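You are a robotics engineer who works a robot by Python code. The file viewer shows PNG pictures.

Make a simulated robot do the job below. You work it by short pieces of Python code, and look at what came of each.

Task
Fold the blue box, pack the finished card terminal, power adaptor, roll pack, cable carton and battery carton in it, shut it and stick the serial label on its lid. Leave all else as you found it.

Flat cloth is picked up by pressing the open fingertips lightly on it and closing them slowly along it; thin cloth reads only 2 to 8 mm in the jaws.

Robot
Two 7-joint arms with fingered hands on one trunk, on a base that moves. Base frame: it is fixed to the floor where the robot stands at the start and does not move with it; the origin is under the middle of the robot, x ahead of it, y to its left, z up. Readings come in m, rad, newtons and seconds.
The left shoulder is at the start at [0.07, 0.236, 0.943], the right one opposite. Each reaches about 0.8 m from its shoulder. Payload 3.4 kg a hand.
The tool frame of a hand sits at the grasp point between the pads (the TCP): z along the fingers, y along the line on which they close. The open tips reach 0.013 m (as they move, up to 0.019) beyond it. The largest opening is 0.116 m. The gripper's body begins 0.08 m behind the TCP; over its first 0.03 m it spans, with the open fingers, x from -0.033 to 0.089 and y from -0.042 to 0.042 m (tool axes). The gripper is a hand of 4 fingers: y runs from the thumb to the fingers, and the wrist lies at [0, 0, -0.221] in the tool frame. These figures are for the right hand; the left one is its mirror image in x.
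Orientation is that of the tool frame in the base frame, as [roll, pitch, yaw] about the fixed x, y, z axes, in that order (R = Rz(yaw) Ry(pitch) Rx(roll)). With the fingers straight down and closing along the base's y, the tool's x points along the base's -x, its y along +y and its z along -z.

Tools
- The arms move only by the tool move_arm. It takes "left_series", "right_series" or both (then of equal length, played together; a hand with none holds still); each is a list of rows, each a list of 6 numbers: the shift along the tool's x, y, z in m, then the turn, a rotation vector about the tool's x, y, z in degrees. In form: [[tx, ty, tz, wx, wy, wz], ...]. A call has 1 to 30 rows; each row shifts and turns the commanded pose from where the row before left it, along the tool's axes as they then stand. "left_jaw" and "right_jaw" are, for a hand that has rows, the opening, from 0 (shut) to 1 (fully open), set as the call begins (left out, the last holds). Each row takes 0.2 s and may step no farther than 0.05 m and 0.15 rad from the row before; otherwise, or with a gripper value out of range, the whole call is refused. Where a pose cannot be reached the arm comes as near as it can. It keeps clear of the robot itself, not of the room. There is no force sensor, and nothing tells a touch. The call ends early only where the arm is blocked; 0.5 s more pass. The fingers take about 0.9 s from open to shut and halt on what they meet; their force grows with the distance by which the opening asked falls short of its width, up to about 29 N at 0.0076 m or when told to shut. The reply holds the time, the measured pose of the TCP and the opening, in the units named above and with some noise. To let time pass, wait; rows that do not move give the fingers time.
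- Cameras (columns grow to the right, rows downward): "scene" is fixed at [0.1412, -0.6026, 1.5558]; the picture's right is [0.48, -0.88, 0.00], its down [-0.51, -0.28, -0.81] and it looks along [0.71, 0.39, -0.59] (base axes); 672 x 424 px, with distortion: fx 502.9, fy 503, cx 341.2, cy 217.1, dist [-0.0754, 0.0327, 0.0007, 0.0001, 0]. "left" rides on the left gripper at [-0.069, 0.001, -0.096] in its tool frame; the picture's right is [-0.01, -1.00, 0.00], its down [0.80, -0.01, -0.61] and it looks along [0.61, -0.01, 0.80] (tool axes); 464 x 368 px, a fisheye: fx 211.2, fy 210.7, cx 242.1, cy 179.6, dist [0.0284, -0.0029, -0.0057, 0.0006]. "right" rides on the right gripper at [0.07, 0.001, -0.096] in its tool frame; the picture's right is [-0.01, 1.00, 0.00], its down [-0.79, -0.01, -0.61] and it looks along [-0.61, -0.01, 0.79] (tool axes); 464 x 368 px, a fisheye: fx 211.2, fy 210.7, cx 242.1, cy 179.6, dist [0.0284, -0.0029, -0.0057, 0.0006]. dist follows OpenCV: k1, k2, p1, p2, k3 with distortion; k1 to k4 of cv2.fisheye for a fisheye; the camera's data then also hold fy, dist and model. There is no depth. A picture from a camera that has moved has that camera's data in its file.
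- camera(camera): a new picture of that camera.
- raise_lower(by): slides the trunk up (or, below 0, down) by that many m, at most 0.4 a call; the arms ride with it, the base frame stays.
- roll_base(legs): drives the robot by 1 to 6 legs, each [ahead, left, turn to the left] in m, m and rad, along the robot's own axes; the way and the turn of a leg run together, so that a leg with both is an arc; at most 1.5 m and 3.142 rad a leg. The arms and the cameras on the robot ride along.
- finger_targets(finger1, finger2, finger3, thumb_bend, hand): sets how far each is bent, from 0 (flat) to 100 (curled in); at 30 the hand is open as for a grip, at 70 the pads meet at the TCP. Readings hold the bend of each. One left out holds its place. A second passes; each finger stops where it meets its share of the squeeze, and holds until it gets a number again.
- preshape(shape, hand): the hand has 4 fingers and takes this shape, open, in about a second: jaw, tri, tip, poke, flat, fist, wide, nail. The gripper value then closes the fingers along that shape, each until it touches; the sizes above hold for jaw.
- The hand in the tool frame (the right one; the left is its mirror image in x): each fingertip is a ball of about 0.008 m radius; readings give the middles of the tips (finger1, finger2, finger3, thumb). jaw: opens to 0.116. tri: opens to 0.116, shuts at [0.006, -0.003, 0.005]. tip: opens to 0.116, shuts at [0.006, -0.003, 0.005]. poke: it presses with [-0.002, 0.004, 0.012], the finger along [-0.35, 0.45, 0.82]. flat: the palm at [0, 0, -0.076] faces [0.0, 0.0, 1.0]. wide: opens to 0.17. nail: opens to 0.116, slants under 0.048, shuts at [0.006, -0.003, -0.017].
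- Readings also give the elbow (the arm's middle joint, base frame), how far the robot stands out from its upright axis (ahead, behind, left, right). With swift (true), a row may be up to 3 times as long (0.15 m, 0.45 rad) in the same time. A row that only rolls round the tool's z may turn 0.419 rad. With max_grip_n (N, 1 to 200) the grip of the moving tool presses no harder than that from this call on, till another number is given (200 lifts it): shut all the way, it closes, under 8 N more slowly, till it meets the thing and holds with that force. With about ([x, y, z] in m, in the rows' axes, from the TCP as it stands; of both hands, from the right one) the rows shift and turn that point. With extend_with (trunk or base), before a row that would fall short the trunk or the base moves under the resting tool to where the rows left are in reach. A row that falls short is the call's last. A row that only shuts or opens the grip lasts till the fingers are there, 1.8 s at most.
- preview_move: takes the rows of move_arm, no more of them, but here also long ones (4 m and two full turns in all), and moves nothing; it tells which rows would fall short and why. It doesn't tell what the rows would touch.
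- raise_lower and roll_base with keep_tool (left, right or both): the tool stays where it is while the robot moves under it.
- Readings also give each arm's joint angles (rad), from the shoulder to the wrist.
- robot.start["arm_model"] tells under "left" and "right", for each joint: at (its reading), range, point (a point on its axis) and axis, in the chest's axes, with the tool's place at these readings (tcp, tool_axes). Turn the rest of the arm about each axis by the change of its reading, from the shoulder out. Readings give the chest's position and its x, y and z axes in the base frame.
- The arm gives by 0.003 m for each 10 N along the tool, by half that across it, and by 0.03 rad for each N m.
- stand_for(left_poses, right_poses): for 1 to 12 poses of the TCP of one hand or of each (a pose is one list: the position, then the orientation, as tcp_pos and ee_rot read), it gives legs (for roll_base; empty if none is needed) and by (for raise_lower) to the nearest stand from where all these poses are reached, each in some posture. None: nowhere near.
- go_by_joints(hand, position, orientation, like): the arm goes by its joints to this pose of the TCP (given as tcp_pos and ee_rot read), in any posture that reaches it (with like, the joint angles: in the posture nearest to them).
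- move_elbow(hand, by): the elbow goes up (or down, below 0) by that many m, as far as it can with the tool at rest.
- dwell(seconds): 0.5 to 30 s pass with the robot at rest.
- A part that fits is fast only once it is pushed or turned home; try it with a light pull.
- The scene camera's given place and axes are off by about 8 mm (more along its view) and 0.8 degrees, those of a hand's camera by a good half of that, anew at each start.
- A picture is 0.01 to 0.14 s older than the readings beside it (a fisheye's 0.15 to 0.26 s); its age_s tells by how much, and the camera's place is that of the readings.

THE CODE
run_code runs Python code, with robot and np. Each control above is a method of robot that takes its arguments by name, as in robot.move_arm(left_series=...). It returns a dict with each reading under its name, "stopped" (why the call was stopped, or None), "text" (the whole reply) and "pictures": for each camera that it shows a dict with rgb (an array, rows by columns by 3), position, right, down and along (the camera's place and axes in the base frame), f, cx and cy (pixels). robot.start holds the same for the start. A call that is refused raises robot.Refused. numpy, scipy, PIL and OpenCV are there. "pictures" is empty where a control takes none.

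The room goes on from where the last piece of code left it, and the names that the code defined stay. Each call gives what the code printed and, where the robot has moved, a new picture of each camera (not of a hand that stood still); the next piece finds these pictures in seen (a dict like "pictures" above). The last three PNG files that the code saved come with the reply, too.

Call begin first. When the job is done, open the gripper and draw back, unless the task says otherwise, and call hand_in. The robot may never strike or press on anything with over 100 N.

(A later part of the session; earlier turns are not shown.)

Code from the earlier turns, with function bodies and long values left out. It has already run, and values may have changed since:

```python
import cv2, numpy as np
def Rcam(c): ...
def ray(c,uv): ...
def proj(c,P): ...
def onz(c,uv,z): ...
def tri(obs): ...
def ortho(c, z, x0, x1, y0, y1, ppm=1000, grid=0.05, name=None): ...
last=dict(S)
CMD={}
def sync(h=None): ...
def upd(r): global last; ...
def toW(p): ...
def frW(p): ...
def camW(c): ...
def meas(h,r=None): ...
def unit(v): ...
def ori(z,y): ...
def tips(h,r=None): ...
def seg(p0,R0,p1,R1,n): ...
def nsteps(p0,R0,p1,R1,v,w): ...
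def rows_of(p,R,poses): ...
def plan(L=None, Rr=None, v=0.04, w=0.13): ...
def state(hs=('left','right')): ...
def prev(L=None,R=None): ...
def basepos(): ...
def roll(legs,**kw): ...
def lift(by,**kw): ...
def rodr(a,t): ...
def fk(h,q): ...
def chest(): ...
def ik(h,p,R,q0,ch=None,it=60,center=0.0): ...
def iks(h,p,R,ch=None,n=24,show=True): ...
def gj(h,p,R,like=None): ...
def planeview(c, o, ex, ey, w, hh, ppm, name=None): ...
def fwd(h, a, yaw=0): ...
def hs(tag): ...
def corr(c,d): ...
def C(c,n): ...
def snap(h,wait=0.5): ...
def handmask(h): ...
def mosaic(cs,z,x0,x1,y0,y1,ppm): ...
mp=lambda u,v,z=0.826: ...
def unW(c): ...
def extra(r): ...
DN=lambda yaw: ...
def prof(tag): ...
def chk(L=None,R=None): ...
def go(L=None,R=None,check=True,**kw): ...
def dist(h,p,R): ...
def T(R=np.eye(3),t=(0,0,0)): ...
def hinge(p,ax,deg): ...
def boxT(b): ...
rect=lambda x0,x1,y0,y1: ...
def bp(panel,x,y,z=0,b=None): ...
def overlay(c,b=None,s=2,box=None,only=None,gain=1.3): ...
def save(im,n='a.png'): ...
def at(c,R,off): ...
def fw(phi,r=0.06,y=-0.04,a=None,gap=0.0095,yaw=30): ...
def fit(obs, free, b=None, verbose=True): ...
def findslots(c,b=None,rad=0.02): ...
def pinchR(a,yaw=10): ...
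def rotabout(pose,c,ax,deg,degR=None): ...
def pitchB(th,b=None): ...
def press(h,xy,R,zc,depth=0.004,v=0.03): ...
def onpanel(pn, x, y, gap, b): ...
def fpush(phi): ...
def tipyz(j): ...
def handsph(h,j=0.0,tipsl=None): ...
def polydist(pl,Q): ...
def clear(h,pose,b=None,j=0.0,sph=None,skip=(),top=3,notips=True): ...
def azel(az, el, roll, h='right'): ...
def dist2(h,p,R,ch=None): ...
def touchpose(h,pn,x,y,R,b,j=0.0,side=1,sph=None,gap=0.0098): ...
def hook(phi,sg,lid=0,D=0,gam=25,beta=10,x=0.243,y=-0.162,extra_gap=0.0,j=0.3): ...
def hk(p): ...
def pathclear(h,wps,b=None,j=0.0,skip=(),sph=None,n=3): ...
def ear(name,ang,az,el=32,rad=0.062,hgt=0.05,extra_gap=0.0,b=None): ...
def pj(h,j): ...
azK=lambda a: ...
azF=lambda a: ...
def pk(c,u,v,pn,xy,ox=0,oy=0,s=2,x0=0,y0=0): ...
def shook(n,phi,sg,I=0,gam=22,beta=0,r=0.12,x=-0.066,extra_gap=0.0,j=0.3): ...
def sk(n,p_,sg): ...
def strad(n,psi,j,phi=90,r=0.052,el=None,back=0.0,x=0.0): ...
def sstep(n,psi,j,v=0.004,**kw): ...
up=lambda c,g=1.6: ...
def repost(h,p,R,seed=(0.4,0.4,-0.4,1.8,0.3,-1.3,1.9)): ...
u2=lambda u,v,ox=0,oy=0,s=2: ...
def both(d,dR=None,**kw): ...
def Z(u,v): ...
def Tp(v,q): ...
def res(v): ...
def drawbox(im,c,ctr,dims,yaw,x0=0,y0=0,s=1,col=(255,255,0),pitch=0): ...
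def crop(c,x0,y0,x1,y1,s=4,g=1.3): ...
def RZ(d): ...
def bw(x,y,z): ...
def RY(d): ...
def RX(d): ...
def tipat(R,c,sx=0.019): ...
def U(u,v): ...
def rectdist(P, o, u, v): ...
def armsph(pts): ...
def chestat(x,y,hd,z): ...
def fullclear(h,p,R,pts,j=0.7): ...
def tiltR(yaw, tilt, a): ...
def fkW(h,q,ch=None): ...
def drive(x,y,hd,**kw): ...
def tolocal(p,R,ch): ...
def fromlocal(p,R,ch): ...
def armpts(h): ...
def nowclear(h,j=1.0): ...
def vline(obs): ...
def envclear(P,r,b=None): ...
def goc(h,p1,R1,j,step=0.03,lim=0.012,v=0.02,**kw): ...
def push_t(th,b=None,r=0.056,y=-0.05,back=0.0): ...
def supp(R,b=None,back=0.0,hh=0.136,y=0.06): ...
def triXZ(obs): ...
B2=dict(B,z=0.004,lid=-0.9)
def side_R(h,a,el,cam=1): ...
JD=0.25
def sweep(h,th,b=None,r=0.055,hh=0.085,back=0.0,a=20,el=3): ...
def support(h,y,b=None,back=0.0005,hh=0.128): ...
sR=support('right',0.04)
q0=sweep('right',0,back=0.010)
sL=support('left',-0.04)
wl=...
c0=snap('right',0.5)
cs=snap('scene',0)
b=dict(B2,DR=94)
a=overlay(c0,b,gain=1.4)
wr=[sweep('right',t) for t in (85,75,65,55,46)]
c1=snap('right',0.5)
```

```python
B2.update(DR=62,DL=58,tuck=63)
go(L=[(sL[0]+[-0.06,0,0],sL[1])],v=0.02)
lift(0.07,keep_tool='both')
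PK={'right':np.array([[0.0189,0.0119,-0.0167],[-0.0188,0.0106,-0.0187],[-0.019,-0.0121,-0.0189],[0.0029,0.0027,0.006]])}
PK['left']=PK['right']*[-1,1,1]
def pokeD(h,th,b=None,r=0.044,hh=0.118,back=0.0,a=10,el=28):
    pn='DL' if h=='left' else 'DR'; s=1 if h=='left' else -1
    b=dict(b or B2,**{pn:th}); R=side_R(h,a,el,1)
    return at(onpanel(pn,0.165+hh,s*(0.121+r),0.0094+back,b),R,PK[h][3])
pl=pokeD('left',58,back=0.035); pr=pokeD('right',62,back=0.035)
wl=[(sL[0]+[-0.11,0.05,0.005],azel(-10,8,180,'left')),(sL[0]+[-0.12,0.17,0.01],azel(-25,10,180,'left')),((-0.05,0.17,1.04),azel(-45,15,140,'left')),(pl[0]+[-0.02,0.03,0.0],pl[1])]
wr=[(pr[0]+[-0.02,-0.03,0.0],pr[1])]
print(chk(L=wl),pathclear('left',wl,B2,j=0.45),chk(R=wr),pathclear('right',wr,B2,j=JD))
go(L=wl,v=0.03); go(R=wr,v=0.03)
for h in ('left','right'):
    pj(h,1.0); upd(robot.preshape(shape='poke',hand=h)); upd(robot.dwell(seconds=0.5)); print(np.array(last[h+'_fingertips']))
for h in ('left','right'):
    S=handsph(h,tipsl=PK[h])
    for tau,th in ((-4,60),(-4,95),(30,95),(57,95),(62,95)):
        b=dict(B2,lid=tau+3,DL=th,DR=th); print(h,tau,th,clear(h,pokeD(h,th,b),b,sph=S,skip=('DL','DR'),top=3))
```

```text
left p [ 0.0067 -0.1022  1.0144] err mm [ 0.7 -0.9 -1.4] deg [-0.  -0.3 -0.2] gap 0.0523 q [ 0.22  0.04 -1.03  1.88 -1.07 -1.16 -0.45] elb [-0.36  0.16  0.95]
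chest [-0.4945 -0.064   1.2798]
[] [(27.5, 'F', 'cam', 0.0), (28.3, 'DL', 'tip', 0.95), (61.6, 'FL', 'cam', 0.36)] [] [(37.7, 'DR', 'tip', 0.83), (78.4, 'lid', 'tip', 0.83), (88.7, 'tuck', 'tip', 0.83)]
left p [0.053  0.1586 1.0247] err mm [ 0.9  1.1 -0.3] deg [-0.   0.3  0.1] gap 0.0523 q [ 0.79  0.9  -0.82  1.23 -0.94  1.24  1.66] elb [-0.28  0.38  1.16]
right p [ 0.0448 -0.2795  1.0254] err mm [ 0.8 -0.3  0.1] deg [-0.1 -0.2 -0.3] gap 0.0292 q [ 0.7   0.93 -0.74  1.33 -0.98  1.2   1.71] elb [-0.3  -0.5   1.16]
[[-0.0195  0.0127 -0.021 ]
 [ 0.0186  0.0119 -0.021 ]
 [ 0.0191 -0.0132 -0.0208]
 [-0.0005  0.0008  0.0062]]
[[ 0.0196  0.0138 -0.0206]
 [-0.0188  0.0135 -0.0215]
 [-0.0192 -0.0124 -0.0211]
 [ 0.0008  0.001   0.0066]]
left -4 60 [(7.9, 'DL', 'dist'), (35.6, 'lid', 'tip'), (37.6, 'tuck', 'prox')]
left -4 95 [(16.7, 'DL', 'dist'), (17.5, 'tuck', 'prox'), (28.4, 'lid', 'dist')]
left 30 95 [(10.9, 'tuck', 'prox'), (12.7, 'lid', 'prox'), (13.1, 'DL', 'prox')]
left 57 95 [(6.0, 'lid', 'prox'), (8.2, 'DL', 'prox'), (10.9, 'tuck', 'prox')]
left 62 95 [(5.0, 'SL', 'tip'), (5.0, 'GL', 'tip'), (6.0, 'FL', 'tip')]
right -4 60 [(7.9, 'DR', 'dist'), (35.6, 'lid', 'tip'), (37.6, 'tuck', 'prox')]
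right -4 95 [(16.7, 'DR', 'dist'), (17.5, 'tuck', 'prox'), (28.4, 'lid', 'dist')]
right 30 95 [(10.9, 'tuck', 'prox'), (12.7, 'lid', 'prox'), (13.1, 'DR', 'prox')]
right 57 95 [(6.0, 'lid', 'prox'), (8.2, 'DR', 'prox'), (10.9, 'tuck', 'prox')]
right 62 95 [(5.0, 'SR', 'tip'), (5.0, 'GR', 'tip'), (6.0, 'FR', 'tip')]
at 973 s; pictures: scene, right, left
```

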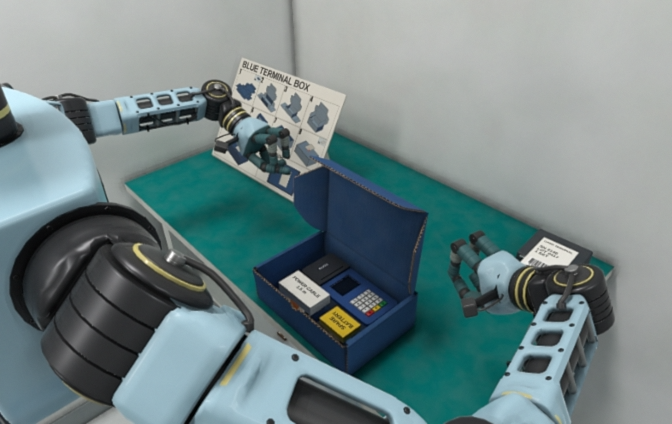

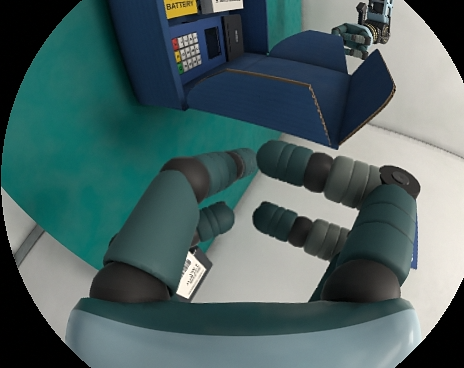

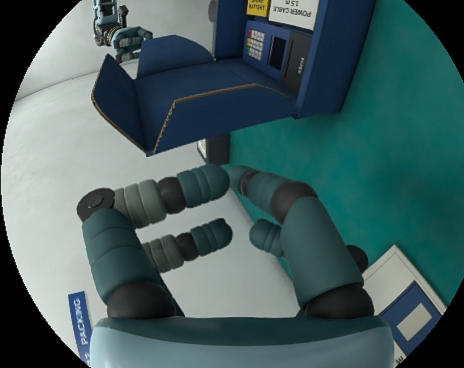

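```python
for h in ('left','right'): PK[h]=np.array(last[h+'_fingertips'])
def both_pk(thl,thr,b=None,back=0.0,**k): return pokeD('left',thl,b,back=back,**k),pokeD('right',thr,b,back=back,**k)
W_=[both_pk(58,62,back=0.02),both_pk(58,62,back=0.004),both_pk(68,68),both_pk(78,78),both_pk(87,87),both_pk(95,95)]
wl=[w[0] for w in W_]; wr=[w[1] for w in W_]
print(chk(wl,wr))
go(wl,wr,v=0.008)
cl=snap('left',0.5); cr=snap('right',0); cs=snap('scene',0)
b=dict(B2,DL=95,DR=95)
save(np.hstack([overlay(cl,b,gain=1.4),overlay(cr,b,gain=1.4)]),'a.png'); save(overlay(cs,dict(b,z=0),s=4,box=(240,115,470,385),gain=1.4),'b.png')
print(np.array(last['left_fingertips'])[3],np.array(last['right_fingertips'])[3])
```

```text
[]
left p [0.0405 0.0727 1.0293] err mm [2.  1.3 0.4] deg [-0.2  0.2  0.1] gap 0.0 q [ 0.77  0.87 -0.89  1.47 -1.03  1.03  1.85] elb [-0.28  0.37  1.16]
right p [ 0.0381 -0.1955  1.0295] err mm [ 2.1 -1.6  0.6] deg [-0.1 -0.1 -0.1] gap 0.0003 q [ 0.71  0.88 -0.82  1.52 -1.09  1.02  1.89] elb [-0.29 -0.49  1.15]
[-0.0017 -0.0002  0.0058] [0.0017 0.0001 0.006 ]
at 976 s; pictures: scene, right, left, a.png, b.png
```

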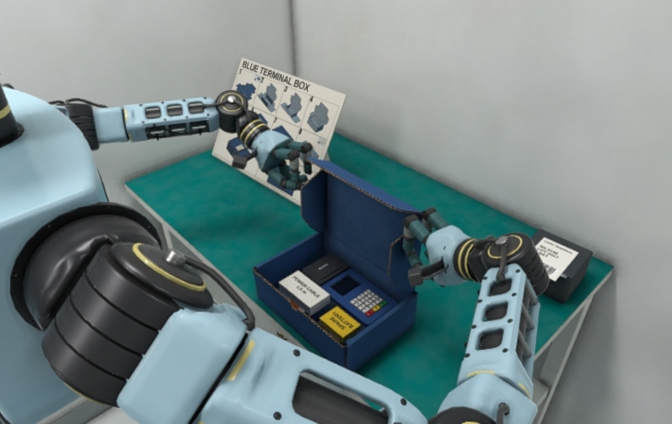

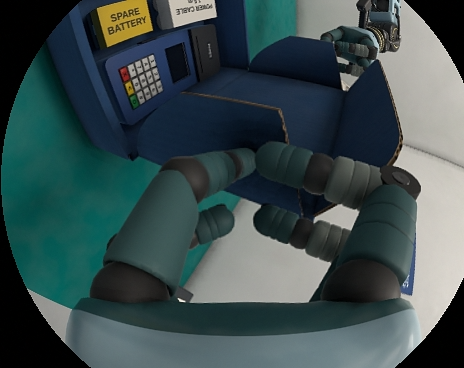

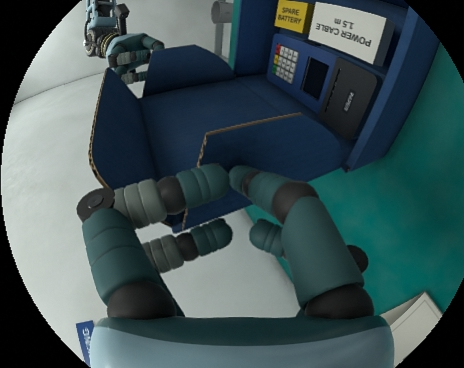

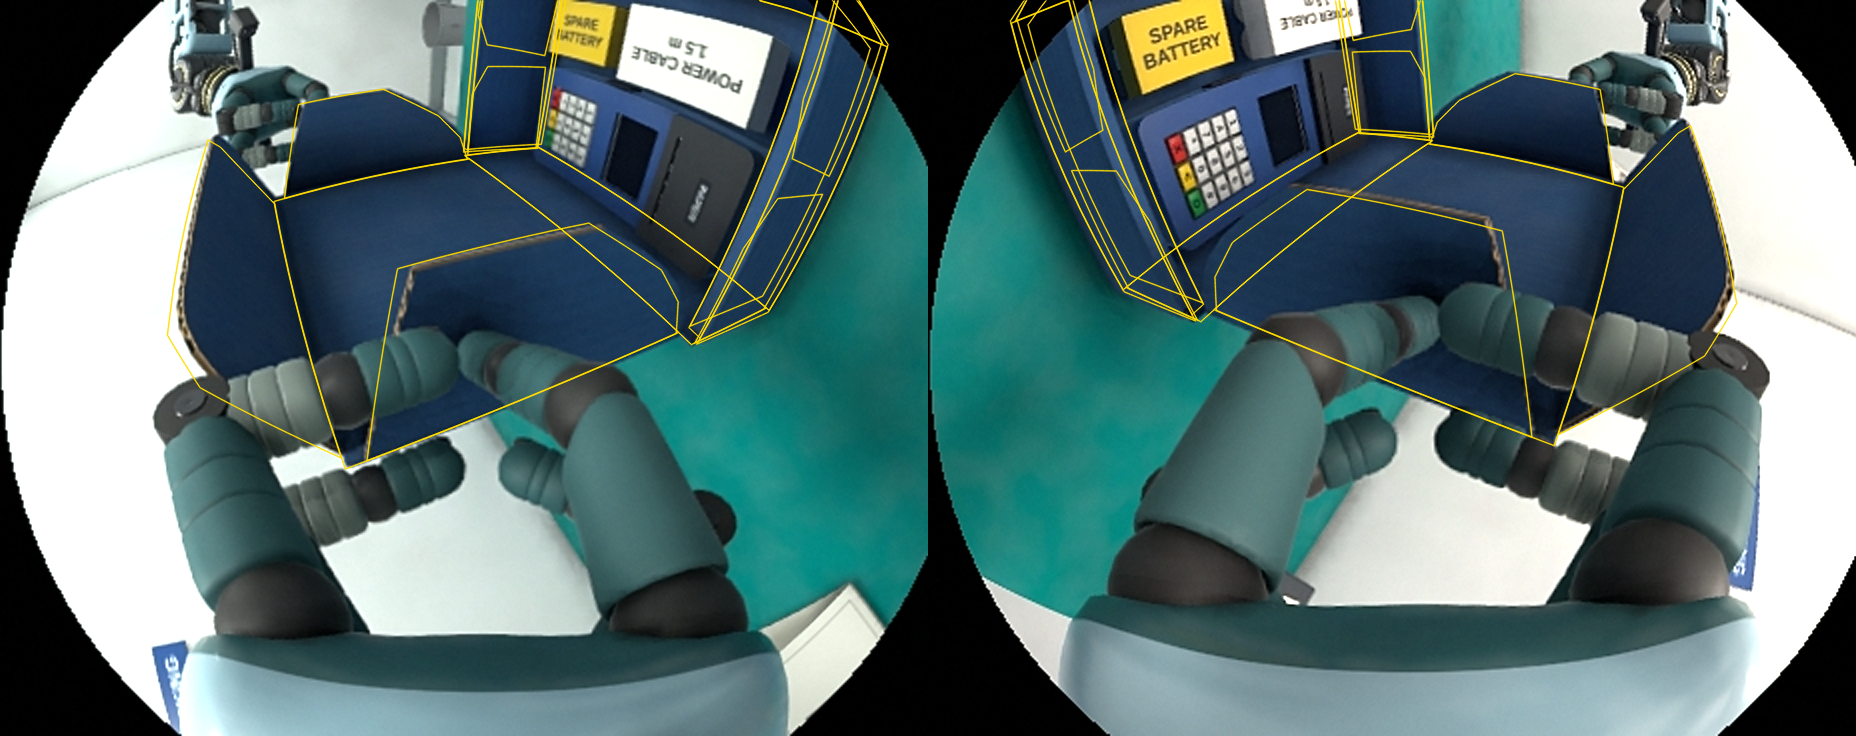

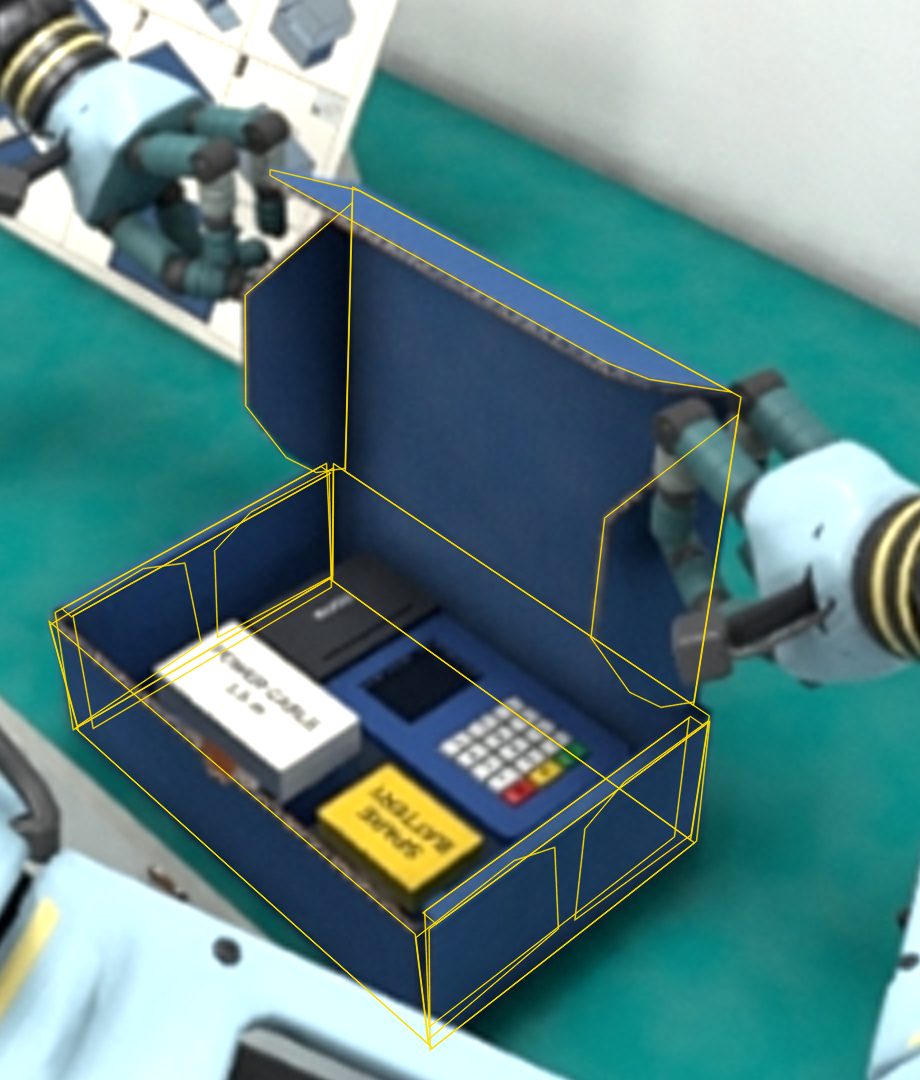

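```python
def lidb(l,**k): return dict(B2,**dict(dict(lid=l,DL=95,DR=95),**k))
def turn(ls,th=95.5):
    W_=[both_pk(th,th,lidb(l)) for l in ls]; go([w[0] for w in W_],[w[1] for w in W_],v=0.007)
def look3(b,gain=1.4):
    global cl,cr,cs
    cl=snap('left',0.5); cr=snap('right',0); cs=snap('scene',0)
    save(np.hstack([overlay(cl,b,gain=gain),overlay(cr,b,gain=gain)]),'a.png'); save(overlay(cs,dict(b,z=0),s=4,box=(230,135,460,385),gain=gain),'b.png')
turn([5,10,15,21])
look3(lidb(21))
print(np.array(last['left_fingertips'])[3],np.array(last['right_fingertips'])[3])
```

```text
left p [-0.0041  0.0717  1.0072] err mm [-0.1  0.3  0.7] deg [-0.1  0.3  0.1] gap 0.0 q [ 0.64  0.98 -0.88  1.65 -1.01  0.93  1.83] elb [-0.32  0.39  1.16]
right p [-0.0055 -0.1943  1.0072] err mm [ 1.  -1.2  0.7] deg [ 0.1 -0.2 -0.2] gap 0.0003 q [ 0.56  0.98 -0.8   1.68 -1.06  0.92  1.86] elb [-0.32 -0.51  1.15]
[-0.0004  0.0009  0.0063] [0.0017 0.0001 0.006 ]
at 979 s; pictures: scene, right, left, a.png, b.png
```

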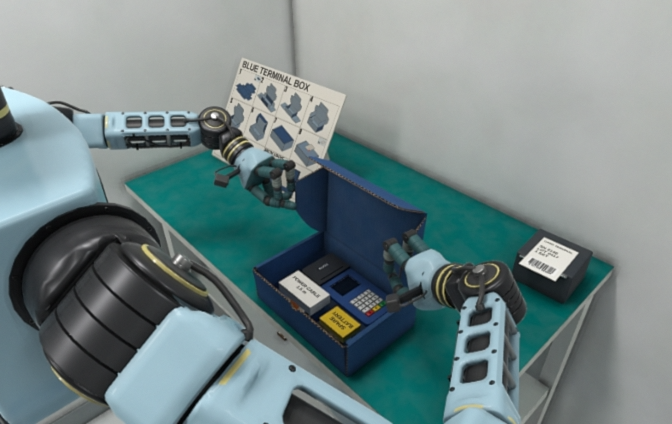

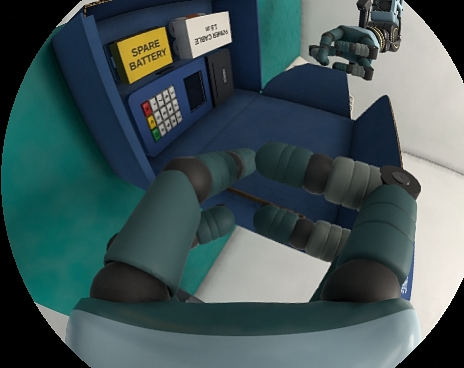

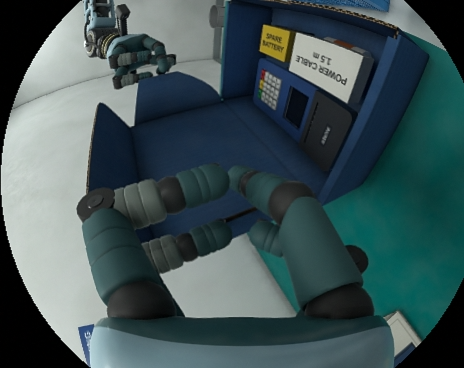

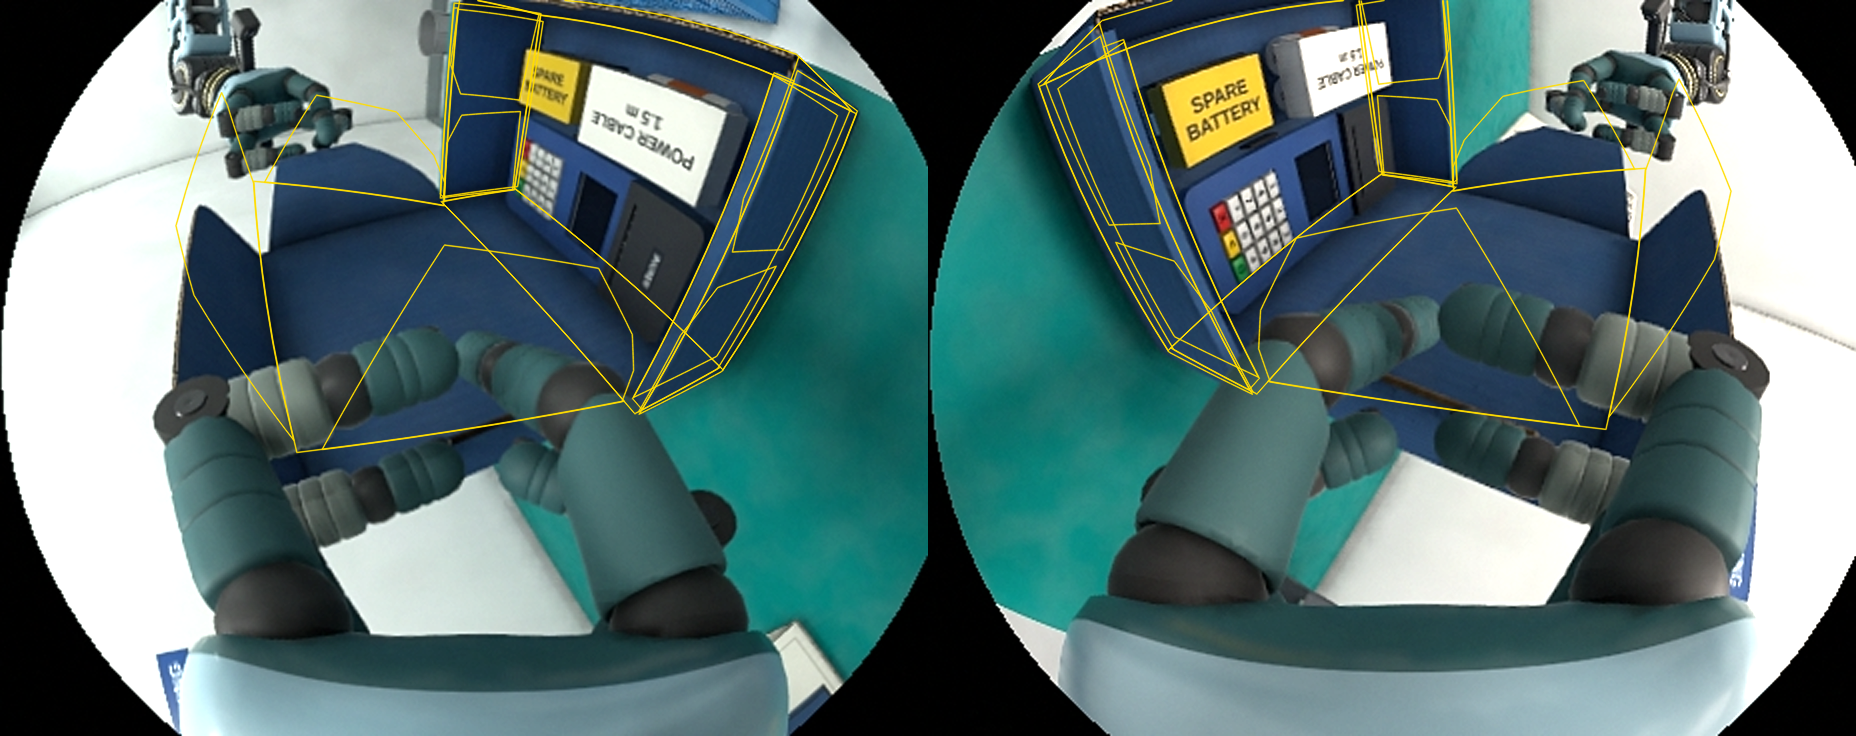

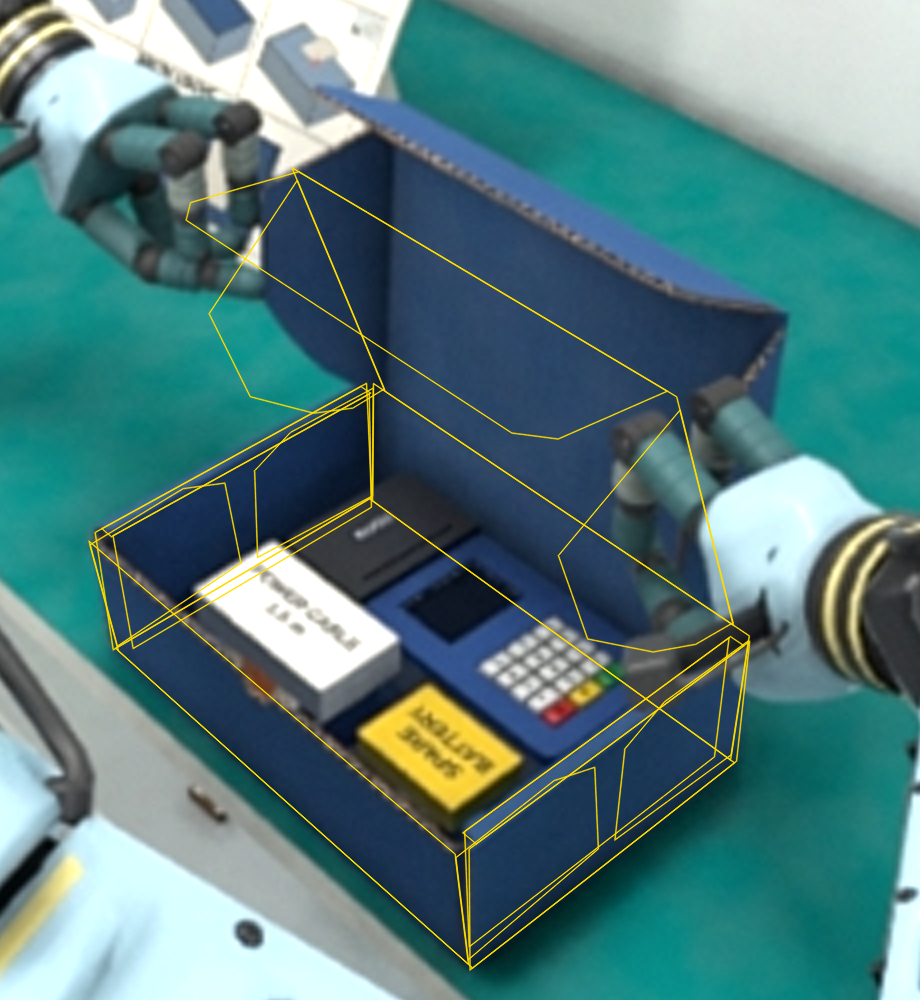

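```python
pl,pr=CMD['left'],CMD['right']
go([(pl[0]+[-0.02,0.005,0],pl[1]),(pl[0]+[-0.04,0.10,0.02],pl[1])],[(pr[0]+[-0.02,-0.005,0],pr[1]),(pr[0]+[-0.04,-0.12,0.02],pr[1])],v=0.015)
B2.update(DL=61,DR=62)
look3(B2)
JG=0.39
def straddle(h,th,b=None,r=0.045,hh=0.122,back=0.0,psi=25,el=25):
    pn='DL' if h=='left' else 'DR'; s=1 if h=='left' else -1
    b=dict(b or B2,**{pn:th}); Ml=boxT(b)['lid'][:3,:3]; H_,U_,N_=Ml[:,0],Ml[:,1]*s,Ml[:,2]
    ps,e=np.radians(psi),np.radians(el)
    z=-np.cos(ps)*np.cos(e)*U_+np.sin(ps)*np.cos(e)*N_-np.sin(e)*H_
    up_=H_-z*(z@H_); up_/=np.linalg.norm(up_); x=up_*(-s); y=np.cross(z,x); R=np.column_stack([x,y,z])
    ty=tipyz(JG)[0]*np.sign(y@N_)
    return at(onpanel(pn,0.165+hh,s*(0.121+r),0.0094+back,b),R,(0.019*(-s),ty,0.0045))
chN=chestat(-0.41,-0.06,0,1.28)
for l,th in ((-0.9,62),(-0.9,80),(-0.9,95),(30,95),(58,95)):
    b=lidb(l,DR=th); p=straddle('right',th,b); print(l,th,p[0],p[1][:,2],clear('right',p,b,j=JG,top=4))
    iks('right',*p,chN,n=8)
```

```text
left p [-0.0439  0.1718  1.0281] err mm [0.1 0.5 1.6] deg [-0.1  0.3  0.1] gap 0.0 q [ 0.47  1.28 -0.74  1.69 -0.74  1.05  1.6 ] elb [-0.37  0.43  1.21]
right p [-0.0454 -0.3128  1.0291] err mm [1.1 0.3 2.6] deg [ 0.1 -0.2 -0.2] gap 0.0003 q [ 0.35  1.31 -0.62  1.68 -0.72  1.06  1.57] elb [-0.38 -0.56  1.21]
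-0.9 62 [ 0.0769 -0.2102  1.0125] [-0.4023  0.8257 -0.3956] [(-0.0, 'DR', 'tip'), (10.1, 'lid', 'tip'), (40.8, 'tuck', 'tip'), (82.4, 'K', 'tip')]
   right [ 0.94  0.55 -0.88  0.87  2.09 -1.78 -0.15] margin 0.22 elbow [-0.13 -0.42  1.15]
-0.9 80 [ 0.0696 -0.1978  1.013 ] [-0.4023  0.8257 -0.3956] [(-0.0, 'DR', 'tip'), (2.3, 'lid', 'tip'), (36.1, 'tuck', 'dist'), (80.1, 'K', 'tip')]
   right [ 0.9   0.57 -0.87  0.96  2.1  -1.74 -0.11] margin 0.26 elbow [-0.14 -0.42  1.14]
   right [ 1.58 -0.2   2.37  0.96  1.57  2.    2.12] margin 0.01 elbow [-0.07 -0.26  1.26]
-0.9 95 [ 0.0668 -0.1861  1.0132] [-0.4023  0.8257 -0.3956] [(-0.7, 'lid', 'tip'), (-0.0, 'DR', 'tip'), (34.1, 'tuck', 'dist'), (79.5, 'K', 'tip')]
   right [ 0.89  0.56 -0.87  1.    2.09 -1.72 -0.09] margin 0.29 elbow [-0.14 -0.42  1.14]
   right [ 1.41  0.64 -1.94  1.   -0.26  1.48  2.75] margin 0.26 elbow [-0.11 -0.44  1.23]
   right [ 1.6  -0.23  2.39  1.    1.57  1.98  2.11] margin 0.03 elbow [-0.07 -0.25  1.27]
30 95 [ 0.0125 -0.1855  0.9949] [-0.1408  0.8229 -0.5504] [(-0.7, 'lid', 'tip'), (0.0, 'DR', 'tip'), (34.1, 'tuck', 'dist'), (51.4, 'SR', 'tip')]
   right [ 0.41  0.8  -0.54  1.7   1.84 -1.38 -0.28] margin 0.63 elbow [-0.24 -0.48  1.11]
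   right [ 1.36  1.06 -1.81  1.7  -0.61  0.93  2.53] margin 0.48 elbow [-0.19 -0.52  1.24]
   right [-1.15  2.45  0.39  1.7   0.28  0.85  1.91] margin 0.00 elbow [-0.13 -0.46  1.35]
58 95 [-0.0222 -0.1852  0.9562] [ 0.1351  0.82   -0.5562] [(-0.7, 'lid', 'tip'), (0.0, 'DR', 'tip'), (10.6, 'SR', 'tip'), (10.6, 'GR', 'tip')]
   right [ 0.08  1.06 -0.53  2.    1.8  -0.84 -0.71] margin 0.51 elbow [-0.31 -0.53  1.14]
   right [ 0.49  1.23 -1.03  2.    2.05 -0.64 -0.82] margin 0.51 elbow [-0.28 -0.55  1.19]
at 982 s; pictures: scene, right, left, a.png, b.png
```

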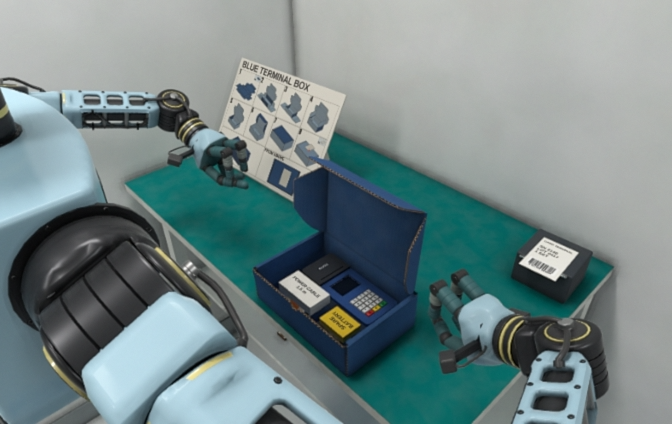

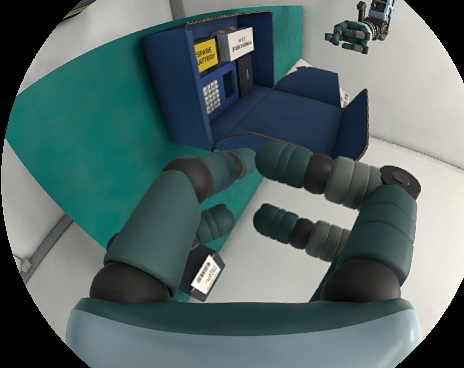

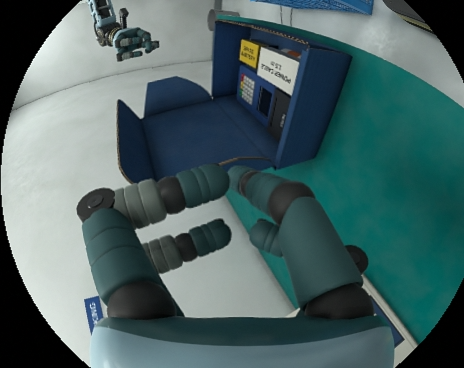

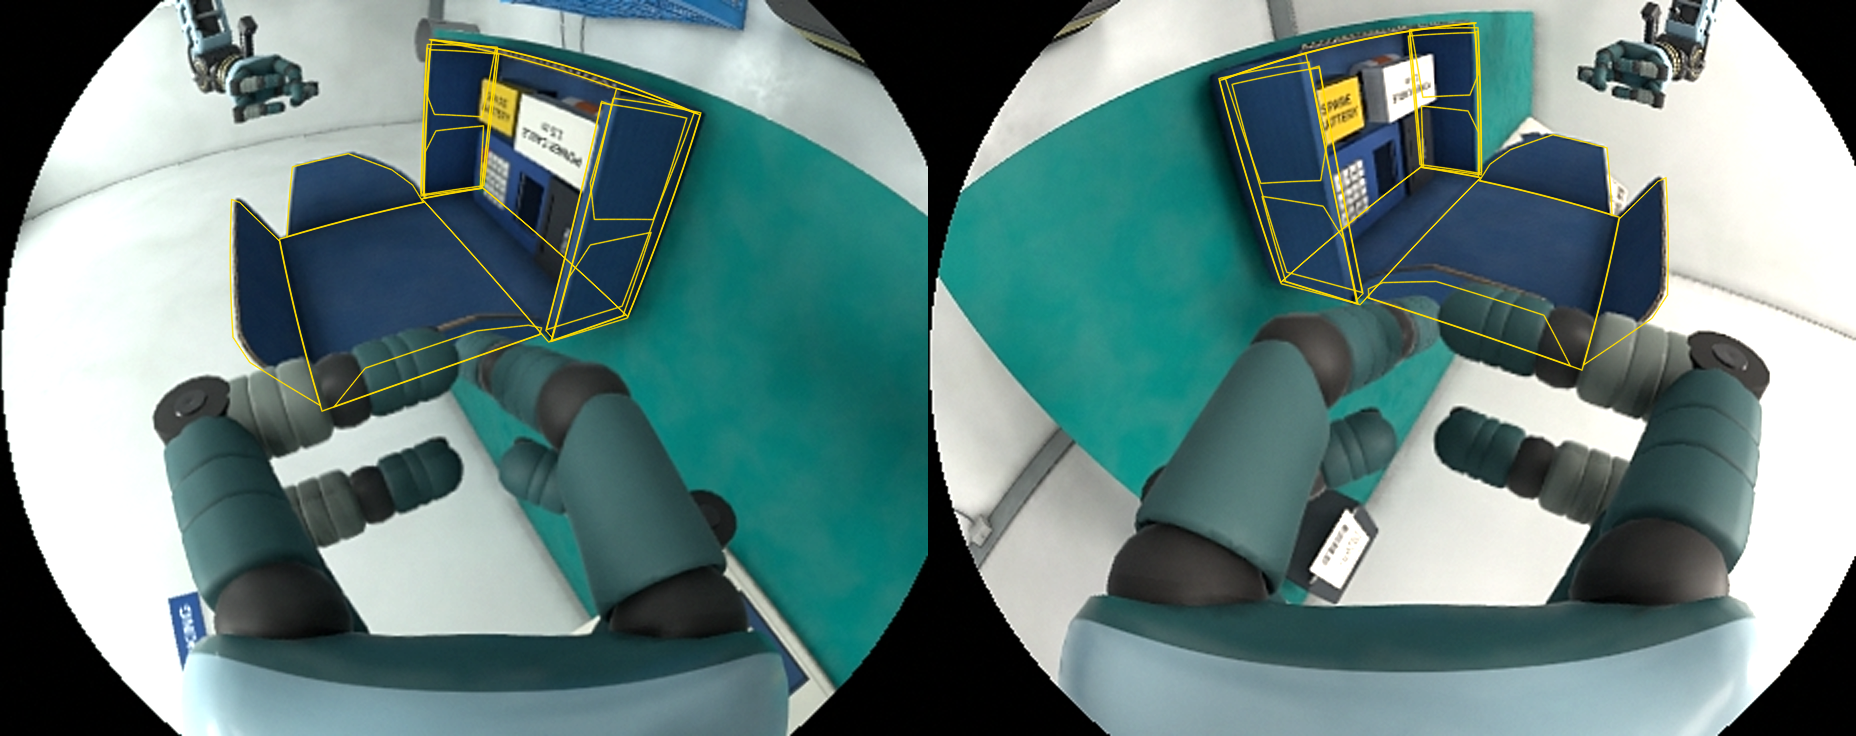

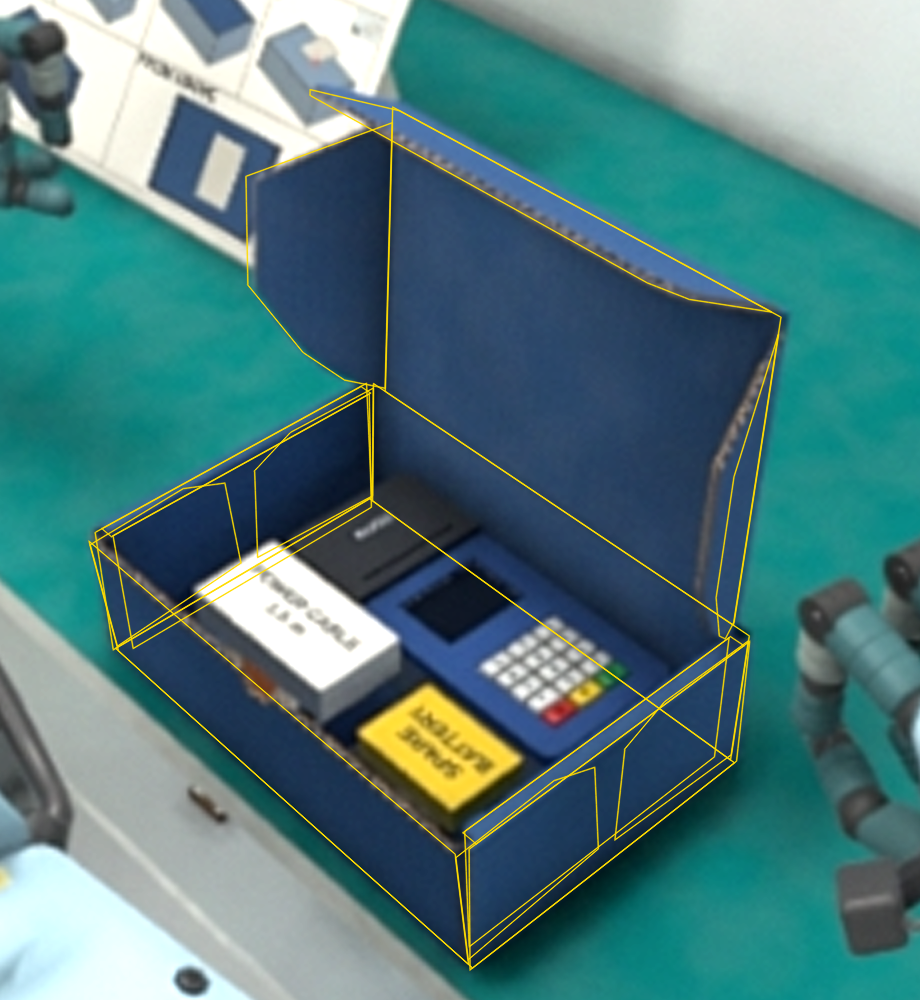

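```python
B2.update(DL=66,DR=69)
pl,pr=CMD['left'],CMD['right']
go([(pl[0]+[-0.06,0.02,0.0],pl[1])],[((-0.08,-0.42,1.09),pr[1])],v=0.03,rj=JG)
drive(-0.41,-0.06,0)
p=straddle('right',69)
repost('right',np.array([0.0,-0.38,1.07]),p[1],seed=(0.7,0.8,-0.8,1.3,2.0,-1.6,-0.1))
print(np.array(last['right_fingertips']),last['right_shape'],np.array(last['left_fingertips']))
p1=straddle('right',69,back=0.03)
wr=[(p1[0]+[0,-0.04,0.01],p1[1]),p1]
print(chk(R=wr),pathclear('right',wr,B2,j=JG))
```

```text
left p [-0.1031  0.191   1.0261] err mm [ 0.8 -0.4 -0.4] deg [-0.1  0.3  0.1] gap 0.0 q [ 0.27  1.56 -0.74  1.87 -0.46  0.94  1.35] elb [-0.4   0.45  1.27]
right p [-0.0781 -0.4201  1.0913] err mm [ 1.9 -0.1  1.3] deg [ 0.1 -0.2 -0.2] gap 0.0003 q [ 0.25  1.64 -0.58  1.57 -0.36  1.29  1.34] elb [-0.4  -0.57  1.29]
base (array([-0.411 , -0.0596]), 0.0030000000000000027)
want [ 0.91  1.08 -0.98  1.12  2.38 -1.95 -0.26] 0.0 0.06
right p [-0.0006 -0.3808  1.0708] err mm [-0.6 -0.8  0.8] deg [ 0.1  0.  -0.2] gap 0.0003 q [ 0.86  1.09 -0.9   1.15  2.36 -1.96 -0.24] elb [-0.21 -0.52  1.2 ]
[[ 0.0196  0.0138 -0.0206]
 [-0.0188  0.0135 -0.0215]
 [-0.0192 -0.0124 -0.0211]
 [ 0.0017  0.0001  0.006 ]] poke [[-0.0195  0.0127 -0.021 ]
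 [ 0.0192  0.0128 -0.0207]
 [ 0.0191 -0.0132 -0.0208]
 [-0.0004  0.0009  0.0063]]
[] [(28.8, 'DR', 'tip', 0.95), (28.8, 'lid', 'tip', 0.95), (52.5, 'tuck', 'tip', 0.95)]
at 990 s; pictures: scene, right, left
```

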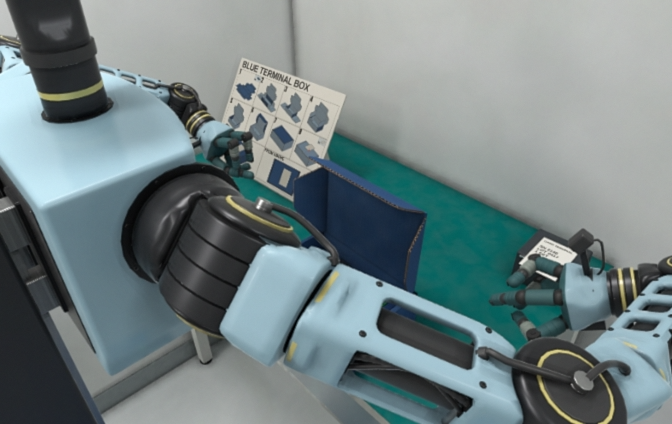

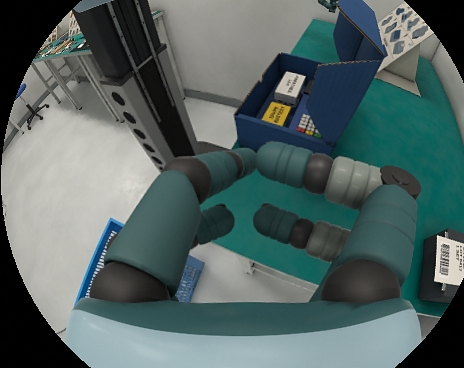

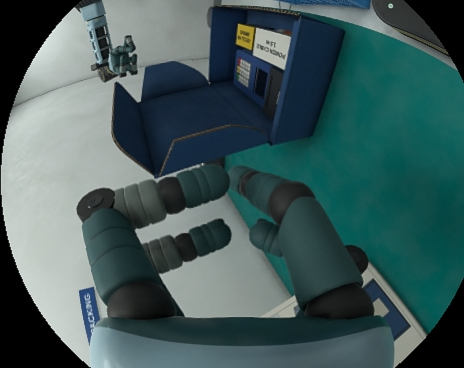

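```python
upd(robot.preshape(shape='jaw',hand='right')); pj('right',1.0); pj('right',JG); upd(robot.dwell(seconds=0.5)); print(np.array(last['right_fingertips']))
def pair(l,thl,thr,back=0.0,**k):
    b=lidb(l,**k); return pokeD('left',thl,b,back=back),straddle('right',thr,b,back=back)
a=pair(-0.9,66,69,0.03)
wl=[(a[0][0]+[-0.02,0.03,0],a[0][1]),a[0]]; wr=[(a[1][0]+[0,-0.04,0.01],a[1][1]),a[1]]
print(chk(wl,wr),pathclear('left',wl,B2,sph=handsph('left',tipsl=PK['left'])))
go(wl,wr,v=0.02)
W_=[pair(-0.9,66,69,0.004),pair(-0.9,74,76),pair(-0.9,84,84),pair(0,90,90),pair(2,95,95)]
go([w[0] for w in W_],[w[1] for w in W_],v=0.008)
look3(lidb(2))
```

```text
[[ 0.0184  0.03    0.0042]
 [-0.0181  0.0314  0.0033]
 [-0.0192 -0.0295  0.0037]
 [ 0.0194 -0.0307  0.0044]]
[] [(30.0, 'DL', 'tip', 0.91), (49.7, 'lid', 'tip', 0.91), (58.8, 'tuck', 'prox', 0.91)]
left p [0.0596 0.1199 1.0269] err mm [ 0.2  0.5 -0.6] deg [-0.1  0.3 -0.1] gap 0.0 q [ 0.54  1.16 -0.79  1.74 -0.89  0.97  1.76] elb [-0.26  0.42  1.18]
right p [ 0.0848 -0.234   1.0105] err mm [ 0.8 -0.3 -1.5] deg [ 0.   0.1 -0. ] gap 0.0455 q [ 1.    0.6  -1.    0.81  2.19 -1.8  -0.23] elb [-0.13 -0.43  1.17]
left p [0.0335 0.0737 1.0265] err mm [ 1.   2.3 -0.4] deg [-0.1  0.3  0.1] gap 0.0 q [ 0.52  1.17 -0.84  1.92 -0.98  0.82  1.87] elb [-0.26  0.42  1.18]
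right p [ 0.0613 -0.1874  1.0118] err mm [-0.1 -1.4 -1. ] deg [-0.  -0.1  0.2] gap 0.0455 q [ 0.89  0.67 -0.97  1.14  2.18 -1.62 -0.12] elb [-0.15 -0.45  1.15]
at 999 s; pictures: scene, right, left, a.png, b.png
```

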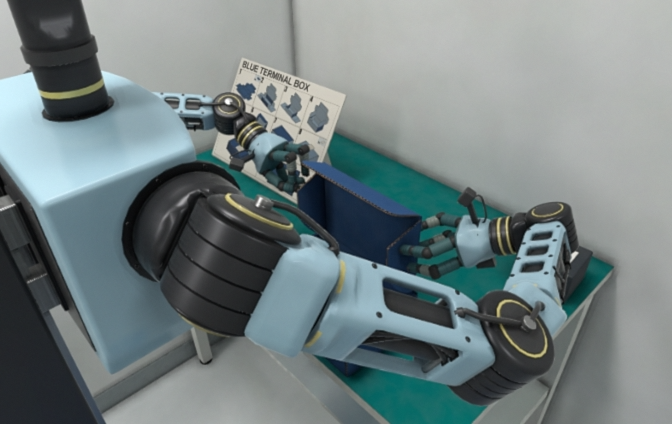

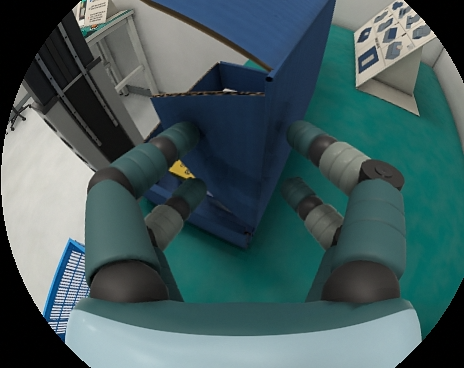

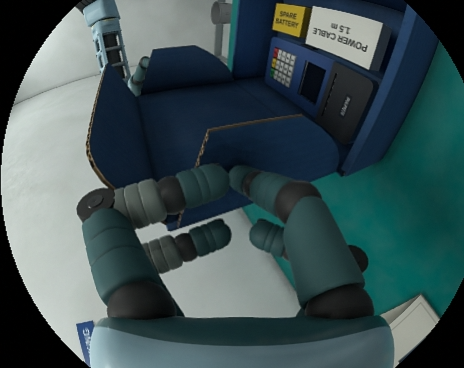

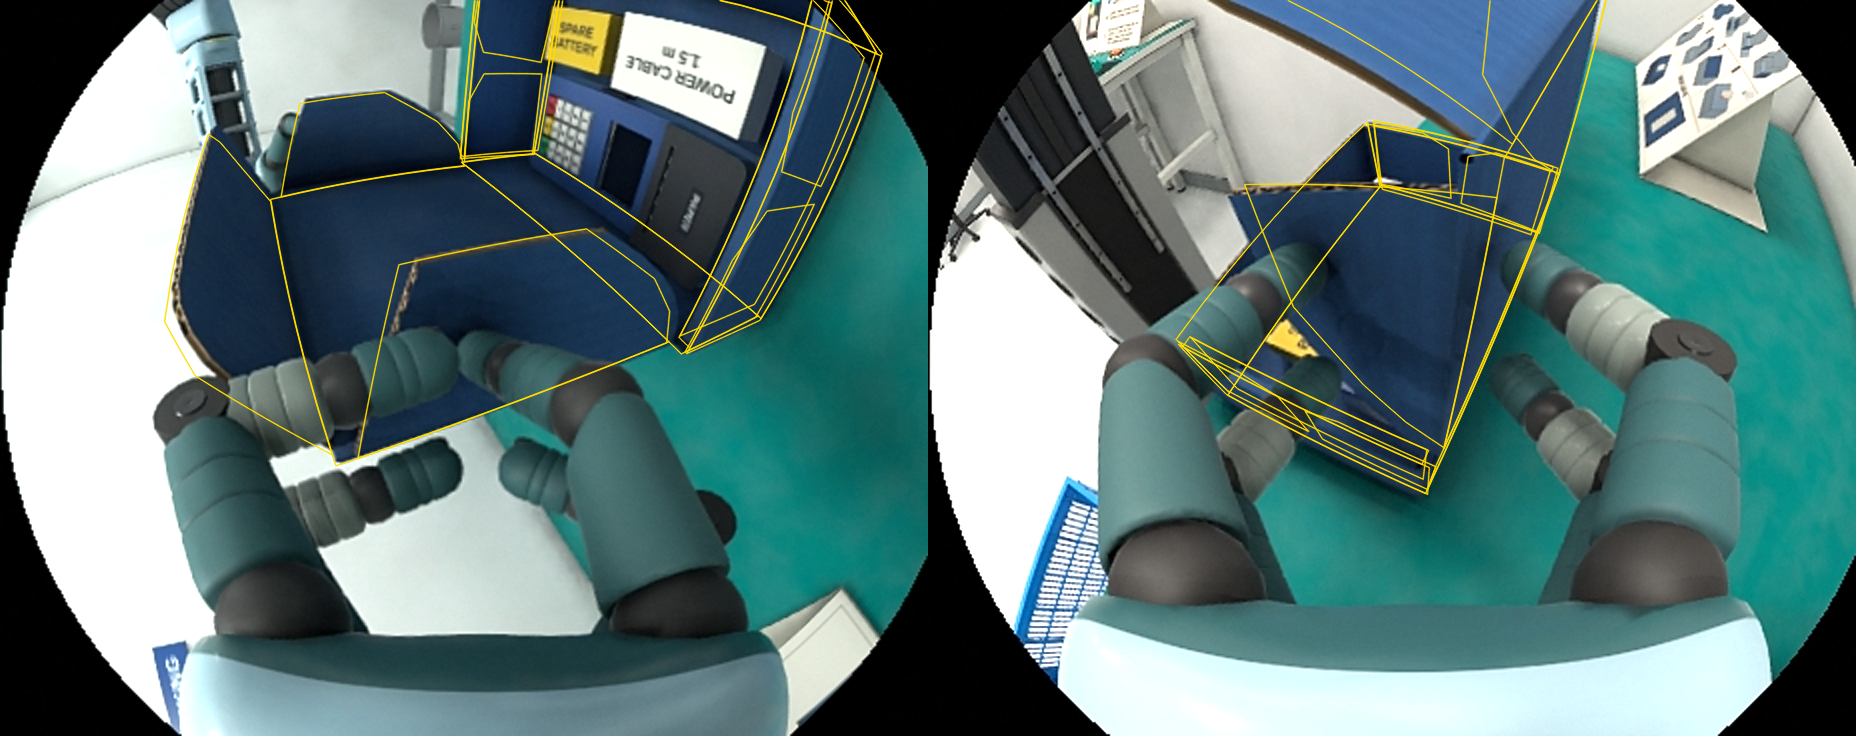

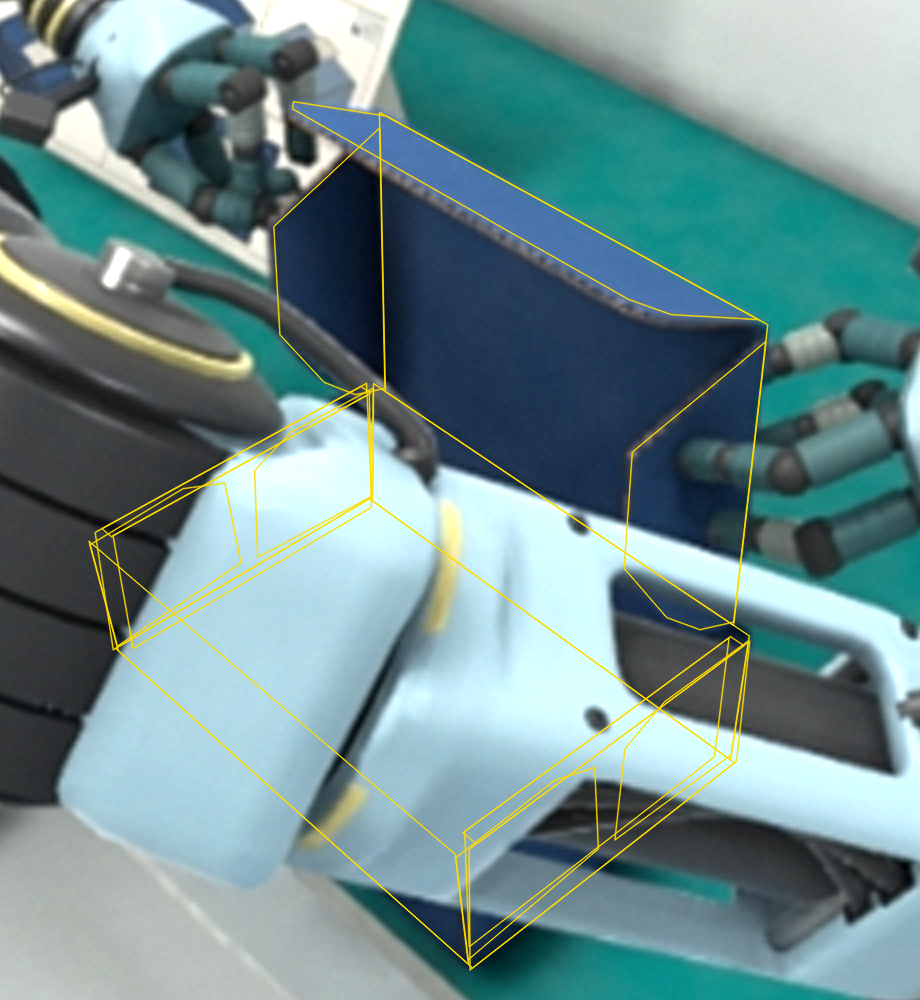

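```python
def turn2(ls,thl=97,thr=95.5):
    W_=[pair(l,thl,thr) for l in ls]; go([w[0] for w in W_],[w[1] for w in W_],v=0.007)
turn2([6,11,17])
look3(lidb(17))
print(np.array(last['right_fingertips']))
```

```text
left p [0.0029 0.0725 1.0114] err mm [-0.1  2.4 -0.3] deg [-0.1  0.3  0.1] gap 0.0 q [ 0.42  1.24 -0.84  2.   -0.94  0.74  1.81] elb [-0.28  0.43  1.19]
right p [ 0.0343 -0.1854  1.0066] err mm [ 0.3 -0.   0.4] deg [0.1 0.2 0. ] gap 0.0467 q [ 0.77  0.86 -0.95  1.49  2.14 -1.38 -0.23] elb [-0.19 -0.49  1.15]
[[ 0.0183  0.0317  0.0047]
 [-0.0181  0.0314  0.0033]
 [-0.0192 -0.0295  0.0037]
 [ 0.0194 -0.0311  0.0041]]
at 1001 s; pictures: scene, right, left, a.png, b.png
```

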